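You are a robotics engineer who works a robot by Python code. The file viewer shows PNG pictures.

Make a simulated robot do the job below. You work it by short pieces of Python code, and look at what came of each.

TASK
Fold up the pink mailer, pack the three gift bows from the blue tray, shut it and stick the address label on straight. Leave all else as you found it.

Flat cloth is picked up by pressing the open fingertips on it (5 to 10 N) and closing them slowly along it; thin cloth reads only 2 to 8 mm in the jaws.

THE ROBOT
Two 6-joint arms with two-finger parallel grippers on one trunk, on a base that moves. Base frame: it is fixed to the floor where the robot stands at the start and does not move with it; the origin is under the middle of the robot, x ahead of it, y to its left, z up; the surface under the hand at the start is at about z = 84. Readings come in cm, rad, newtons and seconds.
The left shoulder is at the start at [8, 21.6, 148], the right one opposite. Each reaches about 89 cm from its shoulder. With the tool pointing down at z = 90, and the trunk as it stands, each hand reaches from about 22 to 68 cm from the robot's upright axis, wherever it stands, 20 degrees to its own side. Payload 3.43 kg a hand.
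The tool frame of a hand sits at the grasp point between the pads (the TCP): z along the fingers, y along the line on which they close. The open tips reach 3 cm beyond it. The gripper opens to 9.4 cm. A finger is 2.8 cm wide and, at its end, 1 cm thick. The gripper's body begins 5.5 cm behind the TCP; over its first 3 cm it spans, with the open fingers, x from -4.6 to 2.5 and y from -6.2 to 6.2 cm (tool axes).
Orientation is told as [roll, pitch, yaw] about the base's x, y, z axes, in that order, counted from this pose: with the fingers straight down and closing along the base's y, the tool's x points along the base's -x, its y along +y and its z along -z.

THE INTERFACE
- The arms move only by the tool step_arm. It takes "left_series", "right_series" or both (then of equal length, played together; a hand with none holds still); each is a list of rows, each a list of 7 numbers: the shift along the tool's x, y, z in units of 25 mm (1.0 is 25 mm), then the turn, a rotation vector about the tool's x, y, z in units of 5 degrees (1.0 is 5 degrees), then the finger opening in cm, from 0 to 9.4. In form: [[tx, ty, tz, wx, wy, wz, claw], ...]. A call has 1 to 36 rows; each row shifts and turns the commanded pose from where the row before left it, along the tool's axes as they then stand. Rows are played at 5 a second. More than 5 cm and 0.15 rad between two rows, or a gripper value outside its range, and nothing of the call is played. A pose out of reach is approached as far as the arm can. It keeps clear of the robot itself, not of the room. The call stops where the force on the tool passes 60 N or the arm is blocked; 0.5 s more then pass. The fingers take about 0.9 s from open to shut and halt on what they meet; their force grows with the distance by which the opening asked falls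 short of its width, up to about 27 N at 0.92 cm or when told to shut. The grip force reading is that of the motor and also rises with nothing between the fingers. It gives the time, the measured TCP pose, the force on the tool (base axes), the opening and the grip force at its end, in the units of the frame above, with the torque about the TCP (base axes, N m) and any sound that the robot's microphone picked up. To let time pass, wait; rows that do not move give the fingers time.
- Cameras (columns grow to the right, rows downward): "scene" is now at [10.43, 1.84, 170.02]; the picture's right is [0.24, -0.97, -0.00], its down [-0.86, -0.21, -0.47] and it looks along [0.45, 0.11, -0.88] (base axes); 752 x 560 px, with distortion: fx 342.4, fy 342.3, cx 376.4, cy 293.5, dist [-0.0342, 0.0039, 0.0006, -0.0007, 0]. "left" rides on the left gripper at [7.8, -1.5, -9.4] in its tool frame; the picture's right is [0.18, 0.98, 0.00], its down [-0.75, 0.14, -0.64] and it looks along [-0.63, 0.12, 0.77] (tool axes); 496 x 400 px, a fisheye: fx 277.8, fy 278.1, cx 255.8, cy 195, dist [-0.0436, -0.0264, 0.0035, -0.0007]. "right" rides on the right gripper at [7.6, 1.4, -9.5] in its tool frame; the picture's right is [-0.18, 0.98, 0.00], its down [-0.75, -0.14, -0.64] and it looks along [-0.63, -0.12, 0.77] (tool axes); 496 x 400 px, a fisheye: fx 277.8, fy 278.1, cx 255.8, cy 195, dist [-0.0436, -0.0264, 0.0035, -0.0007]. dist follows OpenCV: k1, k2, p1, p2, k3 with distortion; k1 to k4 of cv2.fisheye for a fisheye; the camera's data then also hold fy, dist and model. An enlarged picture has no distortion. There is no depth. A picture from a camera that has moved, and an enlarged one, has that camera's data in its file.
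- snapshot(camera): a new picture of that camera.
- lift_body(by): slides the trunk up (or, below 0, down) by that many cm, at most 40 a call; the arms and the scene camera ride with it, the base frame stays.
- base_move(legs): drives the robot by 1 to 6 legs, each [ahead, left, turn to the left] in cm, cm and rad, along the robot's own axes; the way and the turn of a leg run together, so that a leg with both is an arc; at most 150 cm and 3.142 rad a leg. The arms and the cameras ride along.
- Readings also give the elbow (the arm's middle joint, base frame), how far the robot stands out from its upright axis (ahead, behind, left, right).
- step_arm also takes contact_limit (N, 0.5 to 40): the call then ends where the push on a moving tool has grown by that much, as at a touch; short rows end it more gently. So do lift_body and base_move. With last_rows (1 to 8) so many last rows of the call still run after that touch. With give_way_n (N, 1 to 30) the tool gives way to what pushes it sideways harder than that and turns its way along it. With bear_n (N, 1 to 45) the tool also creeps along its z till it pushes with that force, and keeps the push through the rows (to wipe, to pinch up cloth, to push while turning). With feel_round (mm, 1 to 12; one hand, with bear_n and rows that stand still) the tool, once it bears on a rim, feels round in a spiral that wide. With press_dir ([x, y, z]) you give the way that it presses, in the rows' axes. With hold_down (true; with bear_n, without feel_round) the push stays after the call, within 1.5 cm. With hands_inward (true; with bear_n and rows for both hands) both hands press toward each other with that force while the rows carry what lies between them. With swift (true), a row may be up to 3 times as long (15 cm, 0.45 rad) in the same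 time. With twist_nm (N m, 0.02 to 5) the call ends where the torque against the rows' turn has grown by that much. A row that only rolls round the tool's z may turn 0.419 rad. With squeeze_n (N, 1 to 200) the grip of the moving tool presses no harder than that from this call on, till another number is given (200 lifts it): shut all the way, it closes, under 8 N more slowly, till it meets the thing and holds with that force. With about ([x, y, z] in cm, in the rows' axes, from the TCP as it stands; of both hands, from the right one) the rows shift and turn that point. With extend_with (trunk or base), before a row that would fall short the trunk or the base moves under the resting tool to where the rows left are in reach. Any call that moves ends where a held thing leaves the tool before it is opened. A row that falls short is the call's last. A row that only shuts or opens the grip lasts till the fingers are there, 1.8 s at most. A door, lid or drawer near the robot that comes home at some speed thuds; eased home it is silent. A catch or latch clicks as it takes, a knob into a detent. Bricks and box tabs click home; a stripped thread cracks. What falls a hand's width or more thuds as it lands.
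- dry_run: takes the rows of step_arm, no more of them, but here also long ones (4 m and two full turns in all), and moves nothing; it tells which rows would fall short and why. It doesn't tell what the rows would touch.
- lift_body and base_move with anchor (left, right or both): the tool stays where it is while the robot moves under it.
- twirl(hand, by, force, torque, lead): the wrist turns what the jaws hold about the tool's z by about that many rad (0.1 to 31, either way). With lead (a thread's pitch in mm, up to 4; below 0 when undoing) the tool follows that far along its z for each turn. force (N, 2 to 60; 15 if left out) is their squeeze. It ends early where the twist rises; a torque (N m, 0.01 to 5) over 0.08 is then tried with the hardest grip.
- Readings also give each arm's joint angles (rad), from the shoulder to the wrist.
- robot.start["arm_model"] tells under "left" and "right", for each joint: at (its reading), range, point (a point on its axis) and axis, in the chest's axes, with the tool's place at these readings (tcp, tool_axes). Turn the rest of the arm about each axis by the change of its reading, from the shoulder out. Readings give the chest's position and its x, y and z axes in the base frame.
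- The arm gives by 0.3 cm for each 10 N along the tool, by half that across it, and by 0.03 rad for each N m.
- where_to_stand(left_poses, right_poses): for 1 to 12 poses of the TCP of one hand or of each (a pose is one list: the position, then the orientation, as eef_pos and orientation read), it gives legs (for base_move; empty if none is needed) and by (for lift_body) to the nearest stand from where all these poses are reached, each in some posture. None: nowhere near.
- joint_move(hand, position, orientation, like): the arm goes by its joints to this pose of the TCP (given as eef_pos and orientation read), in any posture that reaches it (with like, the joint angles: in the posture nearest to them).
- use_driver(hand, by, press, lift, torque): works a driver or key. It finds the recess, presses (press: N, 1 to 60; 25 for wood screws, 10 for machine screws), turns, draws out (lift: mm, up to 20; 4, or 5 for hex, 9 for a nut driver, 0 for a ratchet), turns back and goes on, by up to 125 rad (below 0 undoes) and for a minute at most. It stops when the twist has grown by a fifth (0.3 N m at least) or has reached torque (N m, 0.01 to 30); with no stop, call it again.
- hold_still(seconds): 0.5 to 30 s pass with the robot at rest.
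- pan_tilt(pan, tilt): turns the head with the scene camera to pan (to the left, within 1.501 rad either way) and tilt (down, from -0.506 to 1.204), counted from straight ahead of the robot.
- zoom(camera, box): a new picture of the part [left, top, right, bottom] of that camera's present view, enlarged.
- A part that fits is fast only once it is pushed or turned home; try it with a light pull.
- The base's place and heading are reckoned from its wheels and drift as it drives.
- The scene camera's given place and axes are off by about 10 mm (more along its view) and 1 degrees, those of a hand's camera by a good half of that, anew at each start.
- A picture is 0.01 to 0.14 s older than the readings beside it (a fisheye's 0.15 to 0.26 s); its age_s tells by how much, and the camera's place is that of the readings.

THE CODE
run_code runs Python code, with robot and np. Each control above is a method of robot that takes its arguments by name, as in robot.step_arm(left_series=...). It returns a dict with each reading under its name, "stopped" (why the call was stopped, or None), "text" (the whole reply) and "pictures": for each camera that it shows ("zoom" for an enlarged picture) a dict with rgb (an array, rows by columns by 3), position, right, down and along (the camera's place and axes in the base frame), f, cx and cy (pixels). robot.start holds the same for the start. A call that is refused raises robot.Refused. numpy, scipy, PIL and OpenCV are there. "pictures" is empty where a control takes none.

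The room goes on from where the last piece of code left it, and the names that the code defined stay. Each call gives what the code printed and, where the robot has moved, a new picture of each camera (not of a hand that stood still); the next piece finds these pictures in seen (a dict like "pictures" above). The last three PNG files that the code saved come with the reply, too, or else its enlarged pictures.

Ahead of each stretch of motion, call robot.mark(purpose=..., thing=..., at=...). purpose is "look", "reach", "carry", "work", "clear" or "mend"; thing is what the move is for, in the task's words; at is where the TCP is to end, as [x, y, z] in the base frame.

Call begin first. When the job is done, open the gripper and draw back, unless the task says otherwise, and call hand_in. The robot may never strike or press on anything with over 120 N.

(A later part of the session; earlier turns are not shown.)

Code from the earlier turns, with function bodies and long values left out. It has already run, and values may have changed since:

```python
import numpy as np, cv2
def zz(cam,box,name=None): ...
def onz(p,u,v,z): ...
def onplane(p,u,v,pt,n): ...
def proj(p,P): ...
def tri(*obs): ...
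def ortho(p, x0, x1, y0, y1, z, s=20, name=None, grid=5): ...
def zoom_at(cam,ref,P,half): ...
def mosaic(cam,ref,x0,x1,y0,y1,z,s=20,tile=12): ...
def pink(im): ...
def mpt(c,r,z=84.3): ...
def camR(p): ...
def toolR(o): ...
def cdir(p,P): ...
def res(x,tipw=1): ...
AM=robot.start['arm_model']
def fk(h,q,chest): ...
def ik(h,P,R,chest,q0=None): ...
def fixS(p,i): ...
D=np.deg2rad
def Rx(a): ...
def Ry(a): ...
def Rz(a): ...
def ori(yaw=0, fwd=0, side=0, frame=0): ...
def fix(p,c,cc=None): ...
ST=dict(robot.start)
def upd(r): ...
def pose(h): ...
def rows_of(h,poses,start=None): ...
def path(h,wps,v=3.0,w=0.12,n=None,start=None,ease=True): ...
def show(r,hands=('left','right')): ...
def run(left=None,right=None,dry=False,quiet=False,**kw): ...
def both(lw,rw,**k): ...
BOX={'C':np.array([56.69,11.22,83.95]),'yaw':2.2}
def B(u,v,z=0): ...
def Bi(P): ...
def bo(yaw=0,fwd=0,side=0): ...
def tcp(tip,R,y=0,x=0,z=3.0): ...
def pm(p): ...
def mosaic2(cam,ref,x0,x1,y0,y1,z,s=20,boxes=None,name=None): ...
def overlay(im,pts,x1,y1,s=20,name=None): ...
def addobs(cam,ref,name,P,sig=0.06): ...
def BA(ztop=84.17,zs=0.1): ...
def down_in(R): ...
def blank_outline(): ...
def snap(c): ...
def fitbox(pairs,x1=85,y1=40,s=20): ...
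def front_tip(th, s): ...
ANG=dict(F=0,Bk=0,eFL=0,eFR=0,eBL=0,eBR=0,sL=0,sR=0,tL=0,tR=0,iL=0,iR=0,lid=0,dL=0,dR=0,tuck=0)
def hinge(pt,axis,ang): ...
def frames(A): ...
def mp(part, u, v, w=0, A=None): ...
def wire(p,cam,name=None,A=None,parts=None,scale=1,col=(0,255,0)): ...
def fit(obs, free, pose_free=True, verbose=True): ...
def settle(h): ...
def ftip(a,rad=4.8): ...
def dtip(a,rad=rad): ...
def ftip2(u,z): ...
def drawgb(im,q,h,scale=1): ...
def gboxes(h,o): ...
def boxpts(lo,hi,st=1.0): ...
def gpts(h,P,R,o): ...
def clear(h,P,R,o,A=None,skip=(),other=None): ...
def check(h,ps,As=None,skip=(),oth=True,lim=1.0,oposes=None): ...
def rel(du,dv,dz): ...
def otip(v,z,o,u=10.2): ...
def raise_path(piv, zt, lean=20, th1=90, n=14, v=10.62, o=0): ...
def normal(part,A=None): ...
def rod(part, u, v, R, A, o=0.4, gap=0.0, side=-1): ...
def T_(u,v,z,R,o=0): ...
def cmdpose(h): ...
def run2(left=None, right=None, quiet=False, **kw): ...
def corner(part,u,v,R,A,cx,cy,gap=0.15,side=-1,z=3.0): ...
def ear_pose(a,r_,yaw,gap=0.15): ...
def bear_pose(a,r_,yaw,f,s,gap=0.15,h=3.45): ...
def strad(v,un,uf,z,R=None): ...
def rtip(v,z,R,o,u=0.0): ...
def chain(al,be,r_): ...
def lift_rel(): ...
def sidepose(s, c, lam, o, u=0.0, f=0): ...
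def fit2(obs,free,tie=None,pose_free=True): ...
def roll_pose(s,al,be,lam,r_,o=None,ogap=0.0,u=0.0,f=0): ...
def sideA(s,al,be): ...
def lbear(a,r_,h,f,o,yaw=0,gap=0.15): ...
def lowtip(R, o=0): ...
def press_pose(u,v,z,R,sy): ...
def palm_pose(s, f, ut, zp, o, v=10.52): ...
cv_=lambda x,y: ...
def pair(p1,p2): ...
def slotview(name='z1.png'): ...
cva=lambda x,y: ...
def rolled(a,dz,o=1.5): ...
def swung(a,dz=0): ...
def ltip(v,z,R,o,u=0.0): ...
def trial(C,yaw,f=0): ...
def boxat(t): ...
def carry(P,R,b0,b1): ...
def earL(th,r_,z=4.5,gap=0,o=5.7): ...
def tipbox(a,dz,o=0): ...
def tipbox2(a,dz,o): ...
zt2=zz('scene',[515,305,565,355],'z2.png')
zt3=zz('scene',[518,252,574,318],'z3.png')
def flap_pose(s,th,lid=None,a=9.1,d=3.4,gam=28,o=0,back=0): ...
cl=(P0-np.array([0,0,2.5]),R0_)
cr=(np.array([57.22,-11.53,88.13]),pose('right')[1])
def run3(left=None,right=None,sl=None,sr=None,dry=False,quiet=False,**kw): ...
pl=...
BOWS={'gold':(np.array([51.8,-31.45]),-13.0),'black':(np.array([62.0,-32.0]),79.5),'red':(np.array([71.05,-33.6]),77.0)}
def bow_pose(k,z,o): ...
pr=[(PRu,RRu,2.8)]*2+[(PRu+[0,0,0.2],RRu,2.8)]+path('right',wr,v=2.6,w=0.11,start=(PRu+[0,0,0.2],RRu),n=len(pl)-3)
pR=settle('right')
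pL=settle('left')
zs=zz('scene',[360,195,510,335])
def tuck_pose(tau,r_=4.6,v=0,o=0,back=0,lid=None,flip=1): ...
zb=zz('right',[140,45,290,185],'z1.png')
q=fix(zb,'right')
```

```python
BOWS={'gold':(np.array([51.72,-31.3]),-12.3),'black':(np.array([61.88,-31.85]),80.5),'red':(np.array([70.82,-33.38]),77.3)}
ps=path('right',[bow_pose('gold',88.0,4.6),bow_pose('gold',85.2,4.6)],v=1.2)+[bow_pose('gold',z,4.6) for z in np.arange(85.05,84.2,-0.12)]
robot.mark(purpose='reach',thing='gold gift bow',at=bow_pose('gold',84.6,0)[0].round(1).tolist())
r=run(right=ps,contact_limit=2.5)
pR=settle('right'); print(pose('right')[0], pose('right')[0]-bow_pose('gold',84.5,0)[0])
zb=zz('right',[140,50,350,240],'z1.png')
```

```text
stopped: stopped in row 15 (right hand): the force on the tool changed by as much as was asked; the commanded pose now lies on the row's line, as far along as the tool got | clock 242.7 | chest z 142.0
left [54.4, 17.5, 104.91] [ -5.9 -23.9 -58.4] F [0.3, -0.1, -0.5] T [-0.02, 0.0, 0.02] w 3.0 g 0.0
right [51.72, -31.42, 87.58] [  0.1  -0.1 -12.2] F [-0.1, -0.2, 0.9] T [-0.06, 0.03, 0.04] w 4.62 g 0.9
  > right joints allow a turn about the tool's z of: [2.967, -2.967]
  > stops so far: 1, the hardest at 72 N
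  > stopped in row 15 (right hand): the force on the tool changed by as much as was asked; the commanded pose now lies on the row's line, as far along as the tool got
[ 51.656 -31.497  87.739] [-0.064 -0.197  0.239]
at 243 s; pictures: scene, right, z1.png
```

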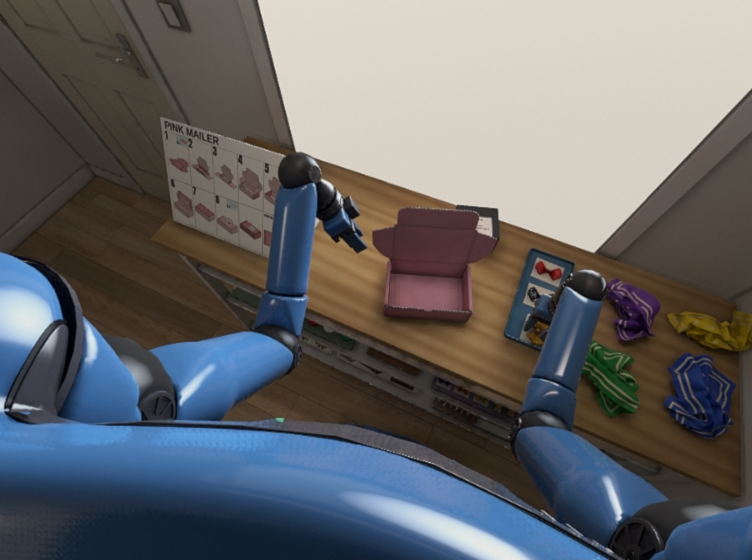

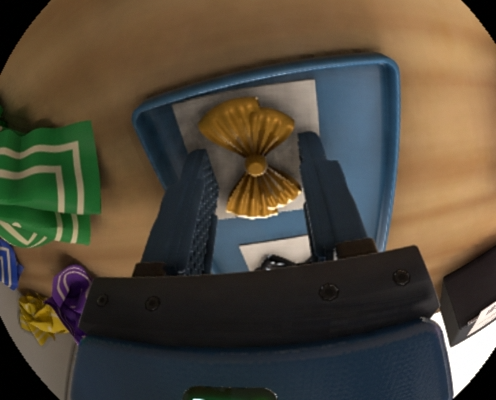

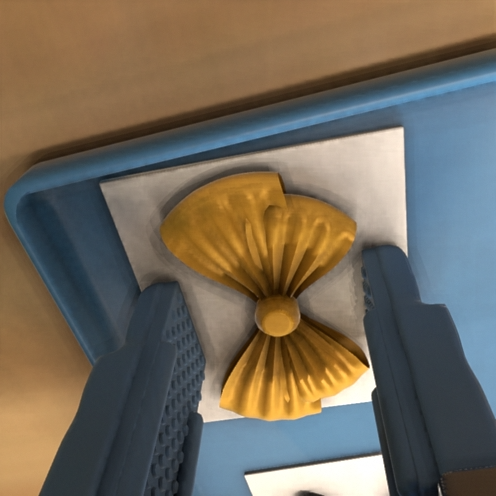

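```python
P,R=pose('right')
r=run(right=[(P,R,0)],squeeze_n=6)
pR=settle('right'); zb=zz('right',[140,50,350,240],'z1.png')
```

```text
stopped: None | clock 243.7 | chest z 142.0
left [54.4, 17.51, 104.92] [ -5.9 -23.9 -58.4] F [0.4, -0.6, 0.8] T [0.03, -0.01, -0.03] w 3.0 g 0.0
right [51.73, -31.42, 87.59] [ -0.2  -0.1 -12.1] F [-0.5, 0.4, 0.4] T [0.01, 0.03, -0.01] w 4.06 g 7.1
  > right joints allow a turn about the tool's z of: [2.967, -2.967]
  > stops so far: 1, the hardest at 72 N
at 244 s; pictures: scene, right, z1.png
```

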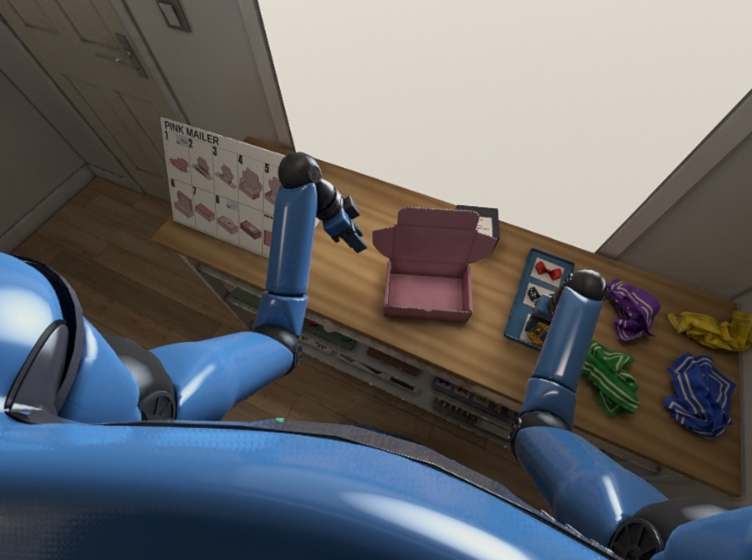

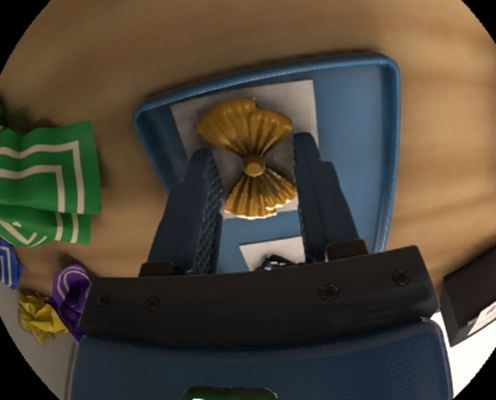

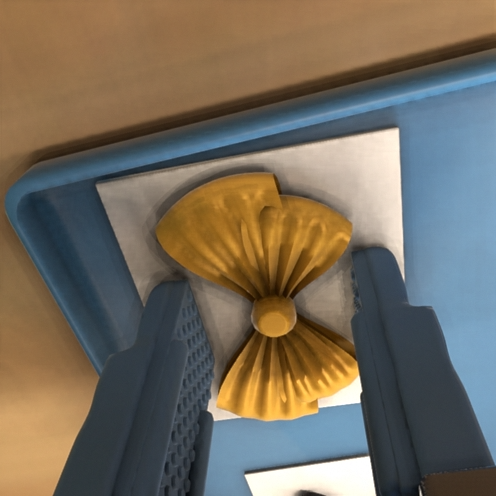

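```python
q=fix(zb,'right'); P,R=pose('right')
c1,c2=onz(q,97,183,84.55),onz(q,398,128,84.55); e=(c2-c1); L_=np.linalg.norm(e); e/=L_; f_=np.cross(e,[0,0,1]); cen=(c1+c2)/2+f_*3.93
print(L_,cen,np.degrees(np.arctan2(f_[1],f_[0])),R.T@(cen-P),R.T@(onz(q,274,323,85.4)-P))
def place_pose(u,v,z,o=0,dy=0): R=bo(dy); return (tcp(B(u,v,z),R),R,o)
wp=[(P+[0,0,3.2],R,0),(tcp([52,-22,92.6],ori(-6)),ori(-6),0),place_pose(0.2,-4,8.6,dy=-3),place_pose(0.5,5.6,7.6)]
ps=path('right',wp,v=3.0); print(len(ps)); check('right',[(a_,b_,4.1) for a_,b_,c_ in ps],lim=1.0,skip=('table',))
robot.mark(purpose='carry',thing='gold gift bow',at=place_pose(0.6,6.2,0.5)[0].round(1).tolist())
r=run(right=ps)
pR=settle('right'); wire(pR,'right','z1.png',scale=2,parts=['base','iL','iR','F']);
```

```text
6.8334326930178575 [ 51.62109769 -31.50464985  84.55      ] -12.757115140043284 [ 0.04808825 -0.02660484  3.20196587] [ 0.04212696 -0.02523192  2.3519706 ]
18
checked 18
stopped: None | clock 247.9 | chest z 142.01
left [54.41, 17.51, 104.91] [ -5.9 -23.9 -58.4] F [-0.8, 0.4, -1.0] T [-0.01, -0.01, -0.05] w 3.0 g 0.0
right [53.85, 3.97, 94.73] [ 0.4  0.3 11. ] F [-0.6, -1.0, 0.2] T [0.03, 0.0, -0.04] w 4.06 g 7.3
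  > right joints allow a turn about the tool's z of: [2.618, -3.316]
  > stops so far: 1, the hardest at 72 N
at 248 s; pictures: scene, right, z1.png
```

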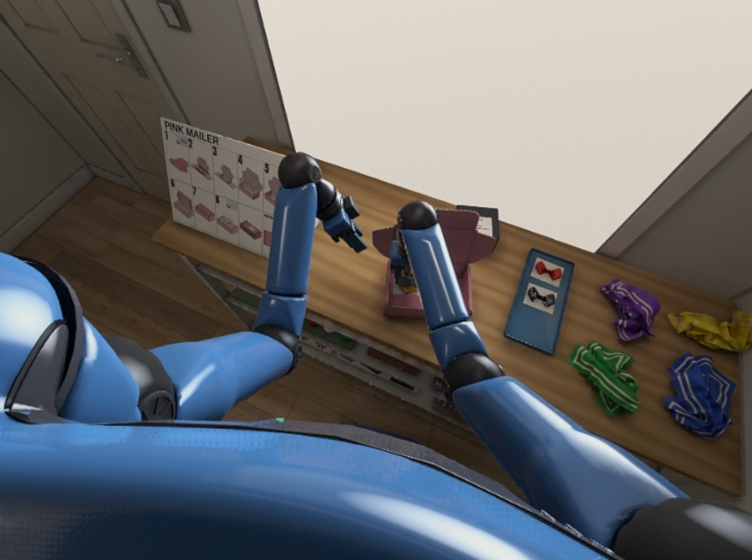

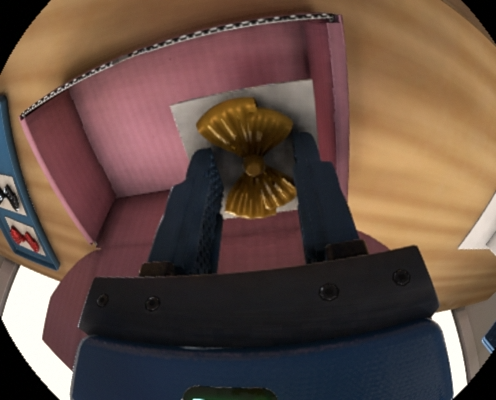

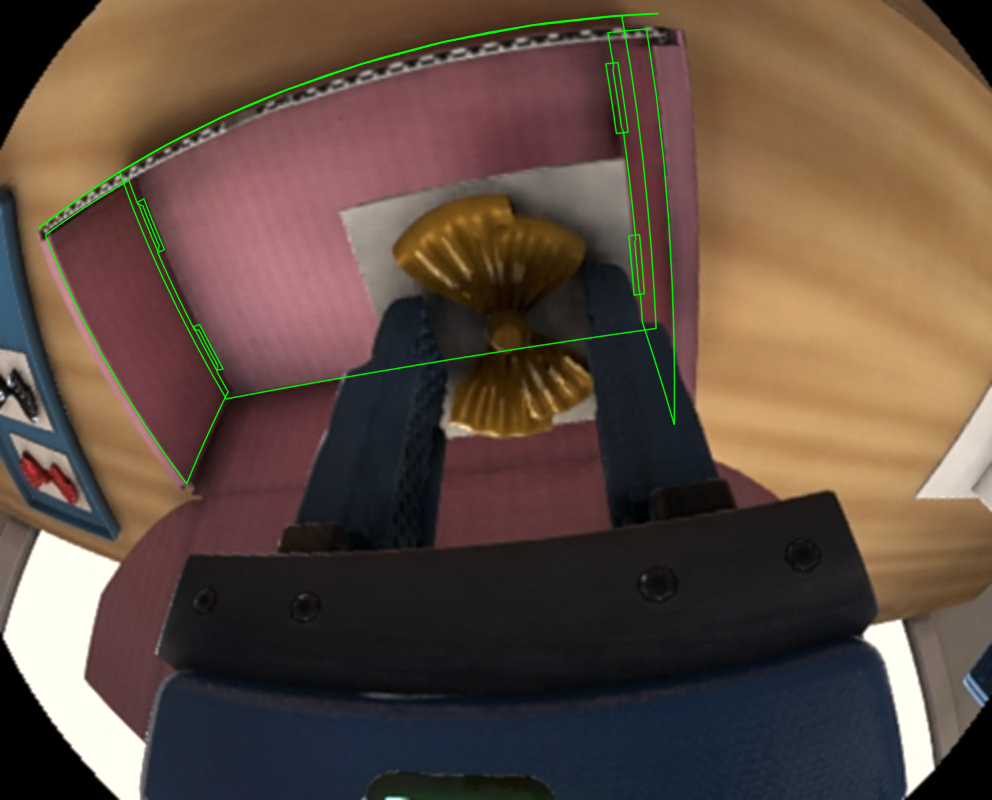

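```python
ps=path('right',[place_pose(0.55,5.95,4.0),place_pose(0.6,6.1,0.58)],v=1.6)
r=run(right=ps+[ps[-1]]); settle('right'); print(Bi(pose('right')[0]))
robot.mark(purpose='clear',thing='gold gift bow',at=place_pose(0.5,5.8,7.5)[0].round(1).tolist())
q0=place_pose(0.6,6.0,0.62,4.7)
r=run(right=[q0,q0],quiet=True); print(r['right_width'],r['right_ft_force'],r['stopped'])
settle('right'); zb=zz('right',[140,50,370,240],'z1.png')
```

```text
stopped: None | clock 249.6 | chest z 142.01
left [54.4, 17.5, 104.93] [ -5.9 -23.9 -58.4] F [0.8, -0.4, -0.4] T [-0.04, -0.01, -0.01] w 3.0 g 0.0
right [53.66, 4.45, 87.46] [-0.2 -0.1 11.2] F [-0.2, -0.7, 1.0] T [0.03, 0.04, 0.01] w 4.06 g 6.6
  > right joints allow a turn about the tool's z of: [2.618, -3.316]
  > stops so far: 1, the hardest at 72 N
[0.56279202 6.14684496 3.505     ]
4.66 [-0.2, -0.8, 0.1] None
at 251 s; pictures: scene, right, z1.png
```

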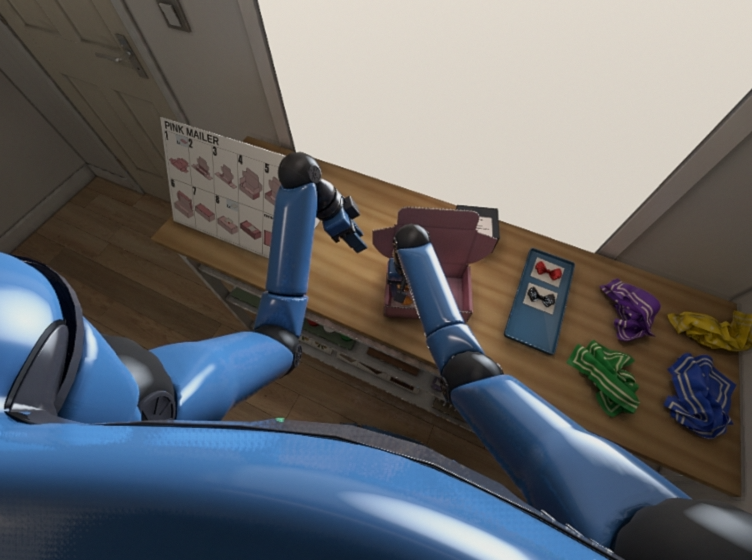

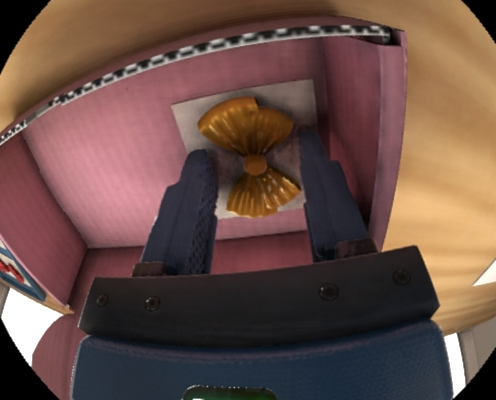

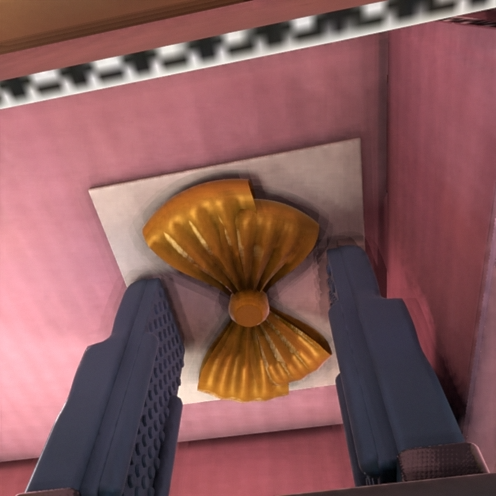

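```python
wp=[place_pose(0.55,5.85,3.5,4.7),place_pose(0.3,4.0,8.4,4.8),(tcp([55,-12,93],ori(28)),ori(28),5.0),(tcp([57,-24,92],ori(62)),ori(62),5.2),bow_pose('black',88.2,5.2),bow_pose('black',84.85,5.2)]
ps=path('right',wp,v=3.0,w=0.13); 
ps=ps[:-1]+[bow_pose('black',84.92,5.2),bow_pose('black',84.82,5.2)]
print(len(ps)); check('right',ps[2:],lim=0.9,skip=('table',))
robot.mark(purpose='reach',thing='black gift bow',at=ps[-1][0].round(1).tolist())
r=run(right=ps)
pR=settle('right'); print(pose('right')[0]-ps[-1][0]); zb=zz('right',[140,50,370,240],'z1.png')
```

```text
22
checked 20
stopped: None | clock 255.4 | chest z 142.01
left [54.4, 17.5, 104.92] [ -5.9 -23.9 -58.4] F [-0.8, -0.6, -0.2] T [-0.03, -0.01, -0.01] w 3.0 g 0.0
right [61.86, -31.93, 87.6] [ 0.   0.1 80.4] F [-0.6, -0.6, 0.3] T [0.0, 0.0, 0.0] w 5.13 g 0.0
  > right joints allow a turn about the tool's z of: [4.538, -1.396]
  > stops so far: 1, the hardest at 72 N
[-0.032 -0.16  -0.047]
at 255 s; pictures: scene, right, z1.png
```

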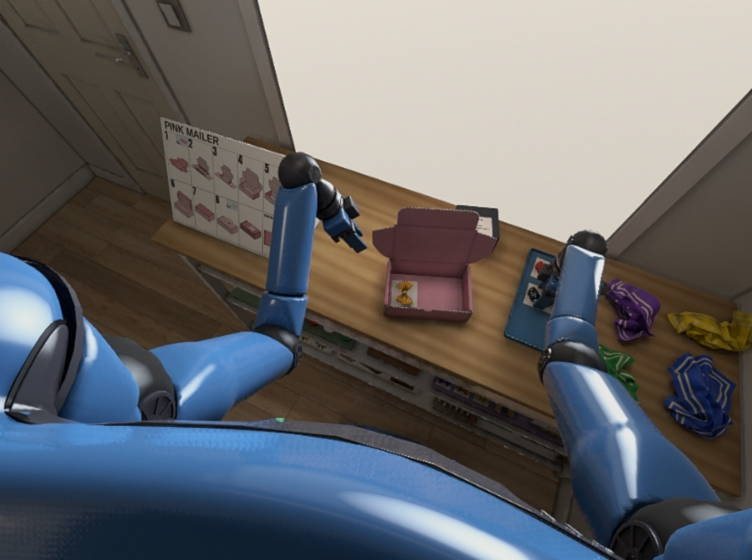

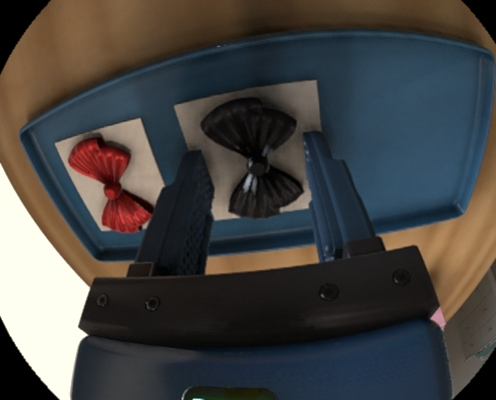

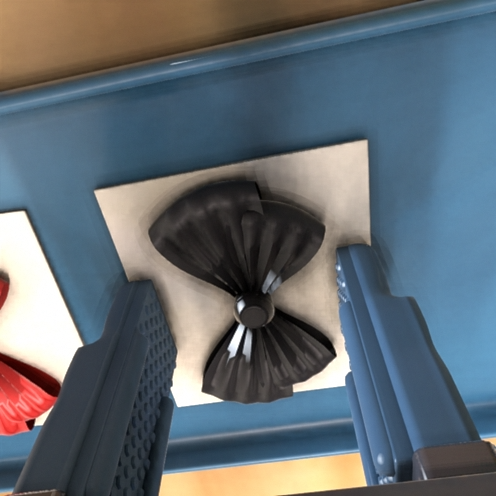

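```python
zred=zz('right',[40,100,180,250],'z2.png')
P,R=pose('right')
r=run(right=[(P,R,0)],squeeze_n=6,quiet=True); print(r['right_width'],r['right_gripper_force'],r['right_ft_force'])
assert 3.5<r['right_width']<4.6
settle('right'); P,R=pose('right')
wp=[(P+[0,0,3.2],R,0),(tcp([57,-24,92.4],ori(58)),ori(58),0),(tcp([55.6,-14,92.9],ori(24)),ori(24),0),place_pose(0.5,-5.7,7.8)]
ps=path('right',wp,v=3.0,w=0.12); print(len(ps)); check('right',[(a_,b_,4.1) for a_,b_,c_ in ps],lim=1.0,skip=('table',))
robot.mark(purpose='carry',thing='black gift bow',at=place_pose(0.6,-6.1,0.6)[0].round(1).tolist())
r=run(right=ps)
pR=settle('right'); wire(pR,'right','z1.png',scale=2,parts=['base','iL','iR','F']);
```

```text
4.08 3.5 [-0.1, -0.5, 1.4]
16
checked 16
stopped: None | clock 260.2 | chest z 142.01
left [54.41, 17.49, 104.92] [ -5.9 -23.9 -58.4] F [0.4, -0.7, -0.6] T [0.03, -0.02, 0.03] w 3.0 g 0.1
right [56.12, -7.01, 94.82] [ 0.3 -0.1 10.9] F [-0.7, 0.2, 0.6] T [0.0, 0.01, -0.02] w 4.08 g 3.7
  > right joints allow a turn about the tool's z of: [2.793, -2.967]
  > stops so far: 1, the hardest at 72 N
at 260 s; pictures: scene, right, z2.png, z1.png
```

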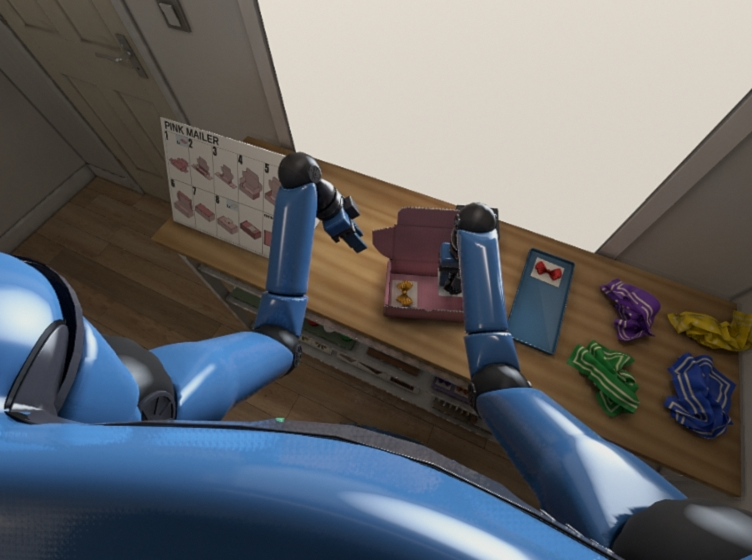

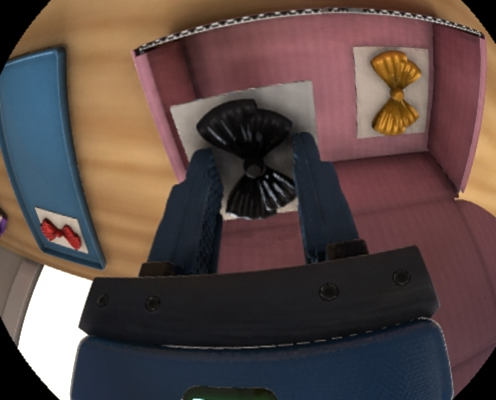

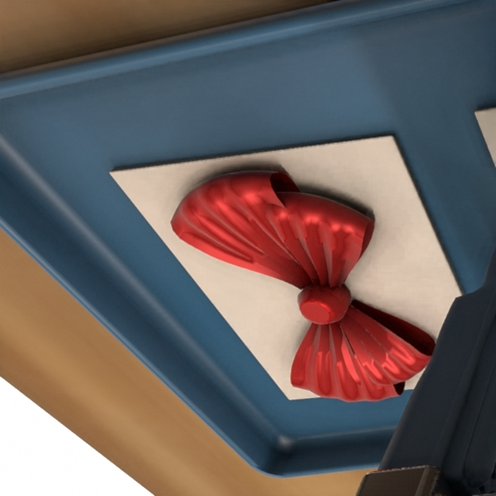

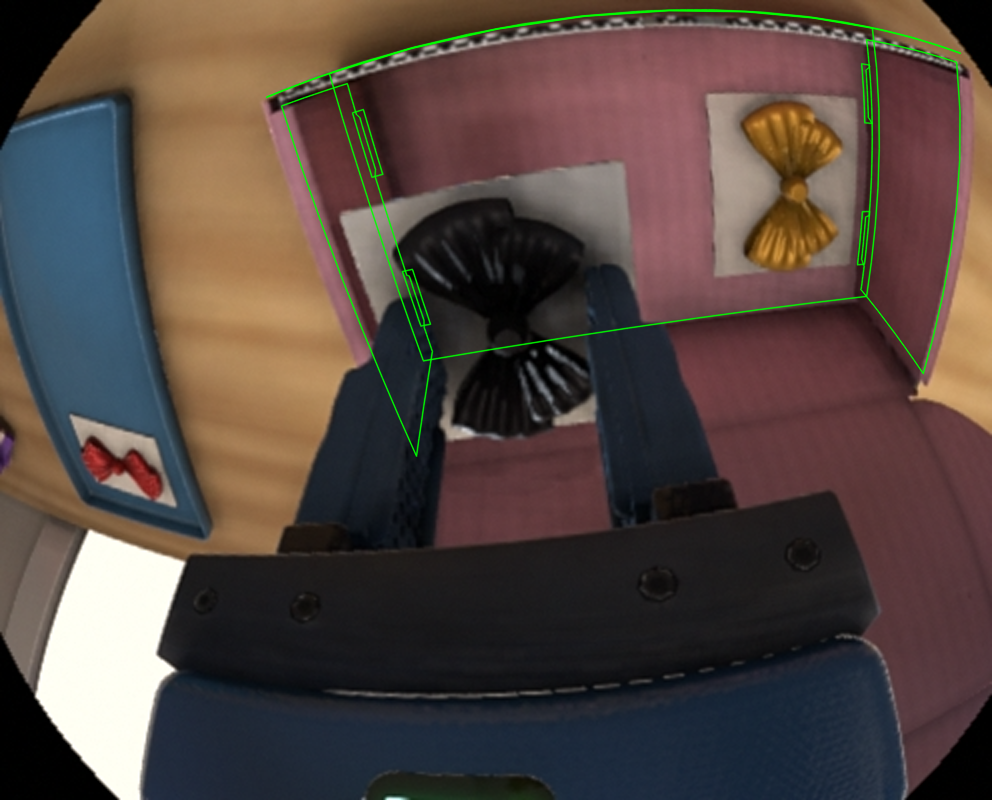

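```python
ps=path('right',[place_pose(0.55,-5.9,4.0),place_pose(0.6,-6.08,0.62)],v=1.6)
r=run(right=ps,quiet=True); print(r['right_ft_force'],r['stopped']); settle('right'); print(Bi(pose('right')[0]))
robot.mark(purpose='clear',thing='black gift bow',at=place_pose(0.5,-5.8,7.5)[0].round(1).tolist())
q0=place_pose(0.6,-5.98,0.65,4.7)
r=run(right=[q0,q0],quiet=True); print(r['right_width'],r['right_ft_force'],r['stopped']); settle('right')
q=fix(zred,'right'); c1,c2,c3=[onz(q,*p,84.68) for p in((110,172),(394,135),(289,400))]
cen=(c2+c3)/2; e=c3-c1; print(cen,np.linalg.norm(c2-c1),np.linalg.norm(e),np.degrees(np.arctan2(e[1],e[0])),np.degrees(np.arctan2(*(c1-c2)[1::-1]))+90)
BOWS['red']=(cen[:2],77.3)
for cz in(142,138,135,132,130):
    ch=np.array([-0.4,-0.1,cz]); print(cz,[(z,round(float(ik('right',*bow_pose('red',z,3)[:2],ch,ST['right_joint angles'])[1]),1),ik('right',*bow_pose('red',z,3)[:2],ch,ST['right_joint angles'])[0][[3,5]].round(2).tolist()) for z in(84.8,90,93,96)], ik('right',*place_pose(0.5,0,8.2)[:2],ch,ST['right_joint angles'])[0][5].round(2))
print(robot.where_to_stand(right_poses=[[*bow_pose('red',84.8,0)[0],0,0,D(77.3)]]))
```

```text
[0.7, -0.6, 1.3] None
[ 0.64083708 -6.08863108  3.539     ]
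4.65 [0.5, 0.3, -0.1] None
[ 70.53376542 -33.58887215  84.68      ] 6.877305148413354 7.815924133157406 76.87182669276478 77.24613220585422
142 [(84.8, 3.0, [0.22, -1.09]), (90, 1.3, [0.22, -1.22]), (93, 0.4, [0.22, -1.29]), (96, 0.0, [0.45, -1.47])] -1.83
138 [(84.8, 1.7, [0.22, -1.19]), (90, 0.2, [0.22, -1.31]), (93, 0.0, [0.52, -1.52]), (96, 0.0, [0.66, -1.64])] -1.94
135 [(84.8, 0.8, [0.22, -1.26]), (90, 0.0, [0.52, -1.52]), (93, 0.0, [0.66, -1.64]), (96, 0.0, [0.76, -1.74])] -2.01
132 [(84.8, 0.0, [0.3, -1.37]), (90, 0.0, [0.66, -1.64]), (93, 0.0, [0.76, -1.74]), (96, 0.0, [0.82, -1.82])] -2.01
130 [(84.8, 0.0, [0.51, -1.52]), (90, 0.0, [0.73, -1.71]), (93, 0.0, [0.8, -1.79]), (96, 0.0, [0.86, -1.86])] -2.01
{'stopped': None, 'text': 'legs: [[15.0, 0.0, 0.0]]\nby: -10.0', 'legs': [[15.0, 0.0, 0.0]], 'by': -10.0, 'pictures': {}}
at 263 s; pictures: scene, right
```

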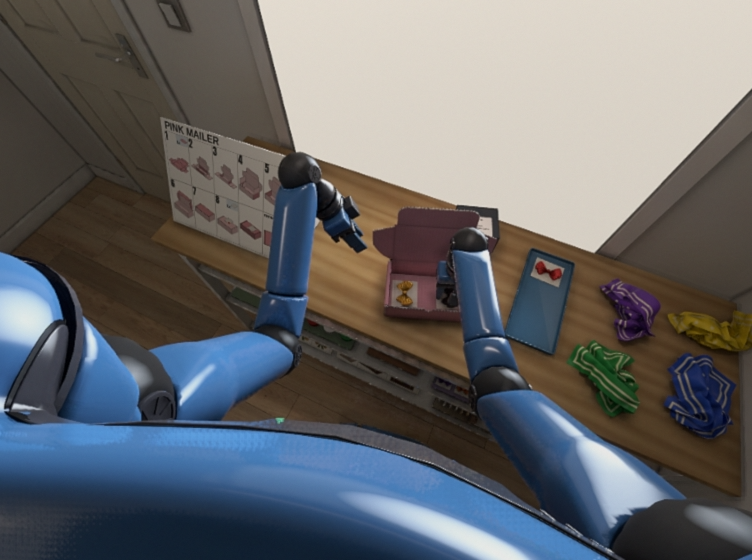

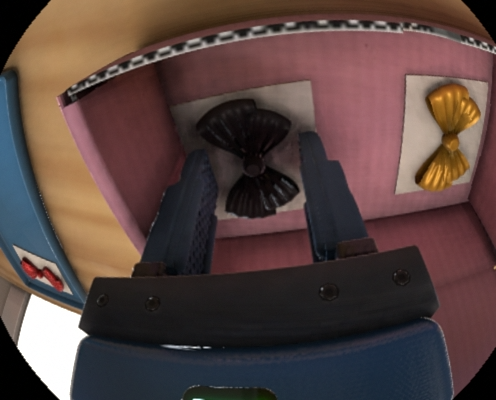

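```python
BOWS['red']=(np.array([70.62,-33.5]),77.1)
PL,RL=pose('left'); print(ST['left_elbow'],[clear('left',PL-[0,0,dz],RL,3)[0] for dz in(0,4,8,12.5)])
wp=[place_pose(0.55,-5.85,3.5,4.7),place_pose(0.3,-6.5,8.4,4.8),(tcp([57,-18,94.5],ori(32)),ori(32),5.0),(tcp([63,-28,97],ori(62)),ori(62),5.2),bow_pose('red',98.3,5.2)]
ps=path('right',wp,v=3.0,w=0.13); print(len(ps)); check('right',ps[2:],lim=1.5,skip=('table',))
run(right=ps,dry=True);
```

```text
[23.42, 23.36, 108.93] [(3.27, 'tip+', 'dL'), (2.58, 'tip+', 'dL'), (2.83, 'tip+', 'dL'), (3.35, 'grey', 'dL')]
17
0 [(0.97, 'tip-', 'iR'), (0.97, 'tip-', 'tR'), (1.18, 'tip-', 'eBR'), (1.43, 'tip-', 'eFR')]
checked 15
every row is in reach
at 263 s; pictures: scene
```

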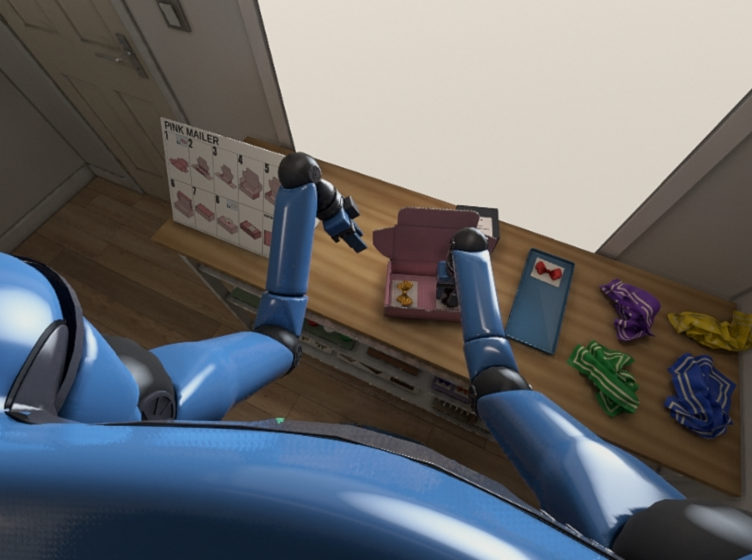

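```python
robot.mark(purpose='reach',thing='red gift bow',at=bow_pose('red',84.8,0)[0].round(1).tolist())
r=run(right=ps,quiet=True); print(r['stopped'],r['right_eef_pos'])
r=upd(robot.lift_body(by=-12.0)); show(r)
pR=settle('right'); print(pose('right')[0]-bow_pose('red',84.8,0)[0]); zb=zz('right',[140,50,370,240],'z1.png')
```

```text
None [70.48, -33.6, 101.25]
stopped: None | clock 268.7 | chest z 130.07
left [54.34, 17.58, 92.99] [ -5.9 -23.9 -58.4] F [-0.1, -0.1, 0.7] T [0.02, -0.01, -0.02] w 3.0 g 0.0
right [70.53, -33.55, 89.27] [ 0.3 -0.1 76.9] F [-0.4, 0.3, 0.4] T [-0.02, 0.02, -0.03] w 5.15 g 0.1
  > stops so far: 1, the hardest at 72 N
[-0.184 -0.088  1.56 ]
at 269 s; pictures: scene, right, left, z1.png
```

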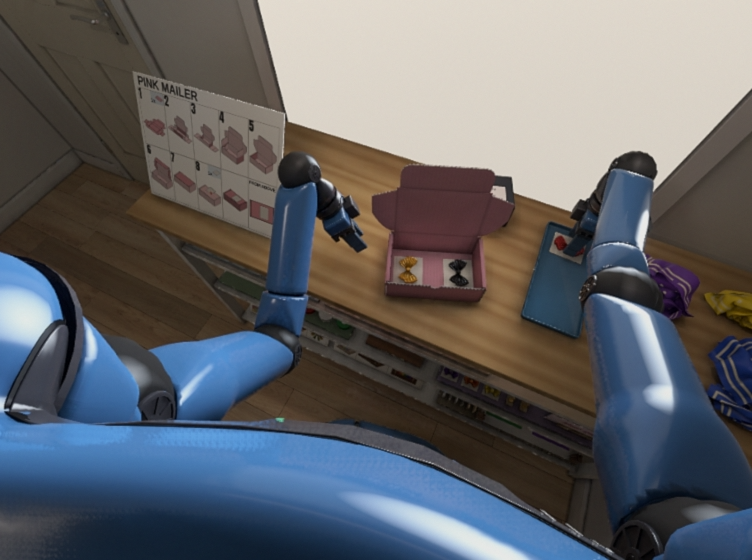

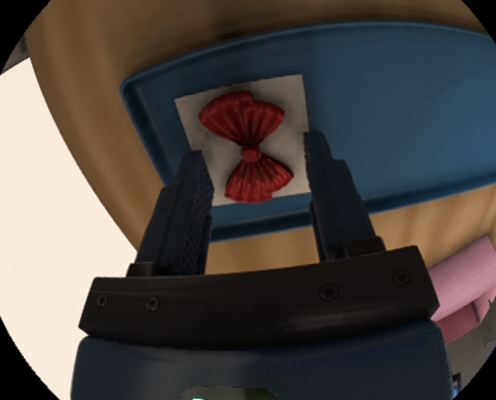

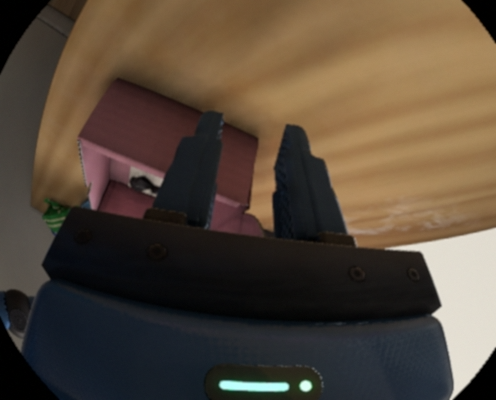

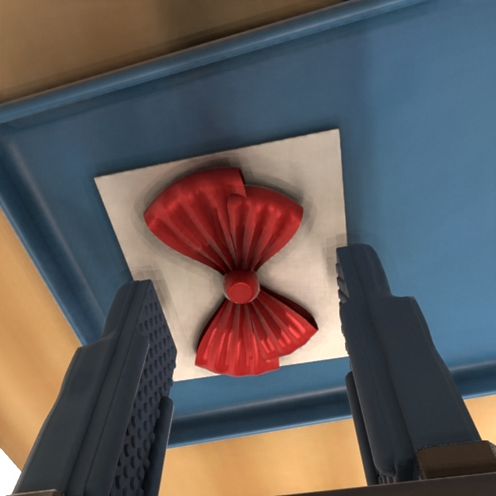

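```python
q=fix(zb,'right'); c1,c2=onz(q,94,178,84.68),onz(q,338,128,84.68); e=(c2-c1); L_=np.linalg.norm(e); e/=L_; f_=np.cross(e,[0,0,1]); cen=(c1+c2)/2+f_*3.92
print(L_,cen,np.degrees(np.arctan2(f_[1],f_[0])))
BOWS['red']=(cen[:2],77.1)
ps=path('right',[bow_pose('red',84.82,5.2)],v=0.6)
r=run(right=ps); settle('right'); print(pose('right')[0]-ps[-1][0])
if abs(r['right_ft_force'][2])<2.2:
    P,R=pose('right'); r=run(right=[(P,R,0)],squeeze_n=6); settle('right')
zb=zz('right',[140,50,370,240],'z1.png')
```

```text
6.809161292906413 [ 70.67288013 -33.57192277  84.68      ] 77.28376983892608
stopped: None | clock 270.1 | chest z 130.07
left [54.35, 17.58, 92.94] [ -5.9 -23.9 -58.4] F [0.0, -0.3, 0.6] T [0.0, 0.02, 0.01] w 3.0 g 0.0
right [70.79, -33.58, 87.51] [-0.2  0.2 77.1] F [0.4, -0.1, 0.5] T [0.0, 0.0, 0.03] w 5.15 g 0.0
  > right joints allow a turn about the tool's z of: [4.538, -1.396]
  > stops so far: 1, the hardest at 72 N
[ 0.17911987  0.10392277 -0.064     ]
stopped: None | clock 272.1 | chest z 130.06
left [54.36, 17.52, 92.91] [ -5.9 -23.9 -58.4] F [0.3, 0.3, -0.1] T [-0.02, -0.01, -0.02] w 3.0 g 0.1
right [70.78, -33.45, 87.73] [-0.2  0.2 77. ] F [0.9, -0.2, -0.6] T [-0.02, 0.01, -0.03] w 4.04 g 8.1
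  > right joints allow a turn about the tool's z of: [4.538, -1.396]
  > stops so far: 1, the hardest at 72 N
at 272 s; pictures: scene, right, z1.png
```

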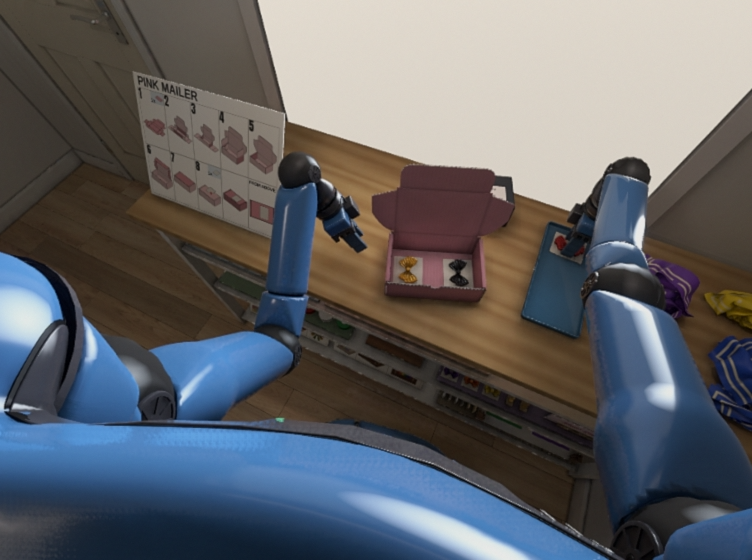

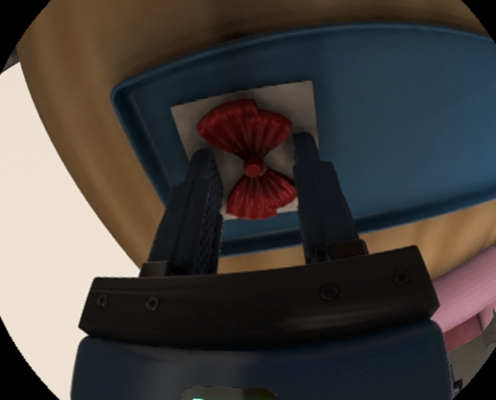

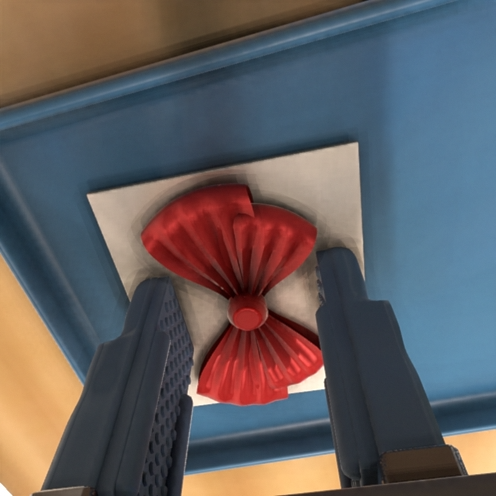

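```python
robot.mark(purpose='carry',thing='red gift bow',at=place_pose(0.6,0,0.8)[0].round(1).tolist())
r=upd(robot.lift_body(by=17.0)); print(r['stopped'],r['right_eef_pos'],r['right_width'],r['chest position'])
settle('right'); settle('left')
wp=[(tcp([60,-27,99],ori(58)),ori(58),0),(tcp([55.3,-14,94.5],ori(26)),ori(26),0),place_pose(0.4,-1.2,8.2),place_pose(0.6,0,4.0)]
ps=path('right',wp,v=3.0,w=0.12); print(len(ps)); check('right',[(a_,b_,4.1) for a_,b_,c_ in ps],lim=1.5,skip=('table',))
r=run(right=ps)
pR=settle('right'); wire(pR,'right','z1.png',scale=2,parts=['base','iL','iR','F']);
```

```text
None [70.8, -33.45, 104.64] 4.04 [-0.04, 0.01, 146.96]
19
checked 19
stopped: None | clock 279.0 | chest z 146.96
left [54.38, 17.51, 109.86] [ -5.9 -23.9 -58.4] F [-0.2, 0.0, 0.1] T [0.05, -0.02, -0.04] w 3.0 g 0.0
right [54.84, -1.55, 90.84] [-0.4 -0.1 11.5] F [0.0, 0.8, 0.1] T [-0.03, -0.03, -0.01] w 4.04 g 7.5
  > right joints allow a turn about the tool's z of: [2.793, -3.142]
  > stops so far: 1, the hardest at 72 N
at 279 s; pictures: scene, right, left, z1.png
```

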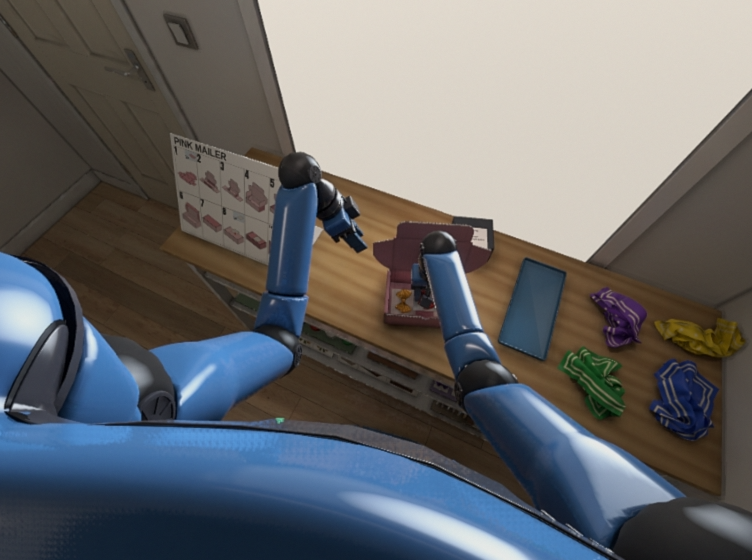

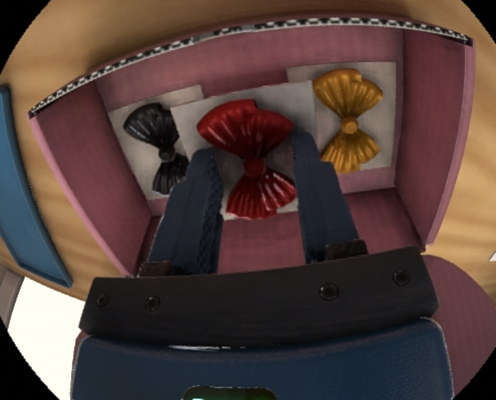

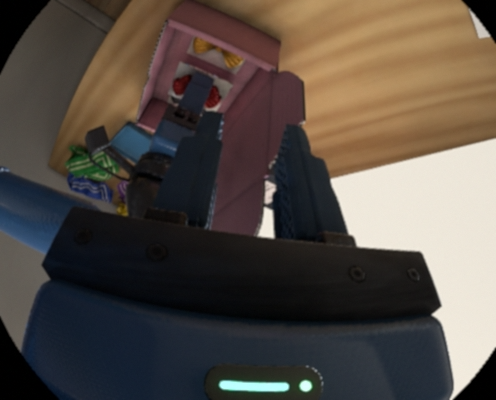

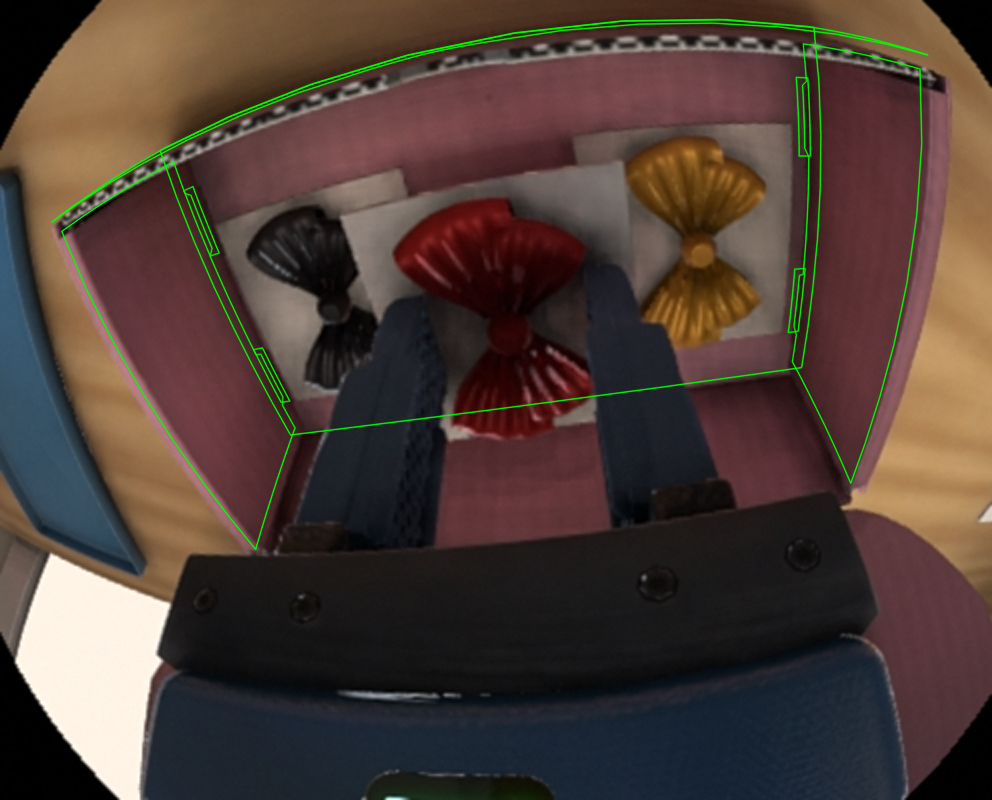

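```python
ps=path('right',[place_pose(0.75,0.08,0.8)],v=1.3)
r=run(right=ps,quiet=True); print(r['right_ft_force'],r['stopped']); settle('right'); print(Bi(pose('right')[0]))
robot.mark(purpose='clear',thing='red gift bow',at=place_pose(0.5,-1,8)[0].round(1).tolist())
q0=place_pose(0.75,0.08,0.83,4.8)
r=run(right=[q0,q0],quiet=True,squeeze_n=200); print(r['right_width'],r['right_ft_force'],r['stopped']); pR=settle('right'); pL=settle('left')
ch=np.array(ST['chest position']); qq=ST['left_joint angles']
for tau,bk in((0,4.5),(0,0),(25,0),(50,0),(70,0),(90,0),(112,0),(60,0),(60,4)):
    P,R,_=tuck_pose(tau,3.6,3,back=bk,flip=1); qq,e=ik('left',P,R,ch,qq); print(tau,bk,qq.round(2),round(float(e),1),[x for x in clear('left',P,R,0.4 if bk==0 else 3,{**ANG,'tuck':tau}) if x[2]!='tuck'][:2])
zl=zz('left',[130,0,340,240]); wire(zl,'left','z1.png',scale=2); zs=zz('scene',[360,205,510,340]); wire(zs,'scene','z2.png',scale=1.3);
```

```text
[-0.3, -0.5, 1.4] None
[ 0.689793   -0.08688031  3.762     ]
4.86 [0.7, 0.6, 0.0] None
0 4.5 [-0.3   0.88  0.    1.05  0.06 -2.01 -1.05] 1.1 [(8.24, 'tip+', 'lid'), (8.24, 'tip-', 'lid')]
0 0 [-0.3   0.81  0.    1.05  0.06 -1.96 -1.05] 0.0 [(3.61, 'tip+', 'lid'), (3.61, 'tip-', 'lid')]
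25 0 [-0.41  0.5   0.    1.57 -0.19 -1.8  -1.03] 0.0 [(3.61, 'tip+', 'lid'), (3.61, 'tip-', 'lid')]
50 0 [-0.55  0.24  0.    1.77 -0.49 -1.43 -0.9 ] 0.0 [(3.61, 'tip+', 'lid'), (3.61, 'tip-', 'lid')]
70 0 [-0.65  0.09  0.    1.73 -0.86 -1.09 -0.61] 0.0 [(3.61, 'tip+', 'lid'), (3.61, 'tip-', 'lid')]
90 0 [-0.7   0.04  0.    1.5  -1.45 -0.9  -0.06] 0.0 [(3.6, 'tip-', 'lid'), (3.61, 'tip+', 'lid')]
112 0 [-0.69  0.16  0.    1.01 -2.15 -1.09  0.64] 0.0 [(2.93, 'tip-', 'lid'), (3.32, 'body2', 'F')]
60 0 [-0.6   0.15  0.    1.78 -0.65 -1.25 -0.79] 0.0 [(3.61, 'tip+', 'lid'), (3.61, 'tip-', 'lid')]
60 4 [-0.66  0.12  0.    1.9  -0.67 -1.35 -0.8 ] 0.0 [(7.75, 'tip+', 'lid'), (7.75, 'tip-', 'lid')]
at 281 s; pictures: scene, right, z1.png, z2.png
```

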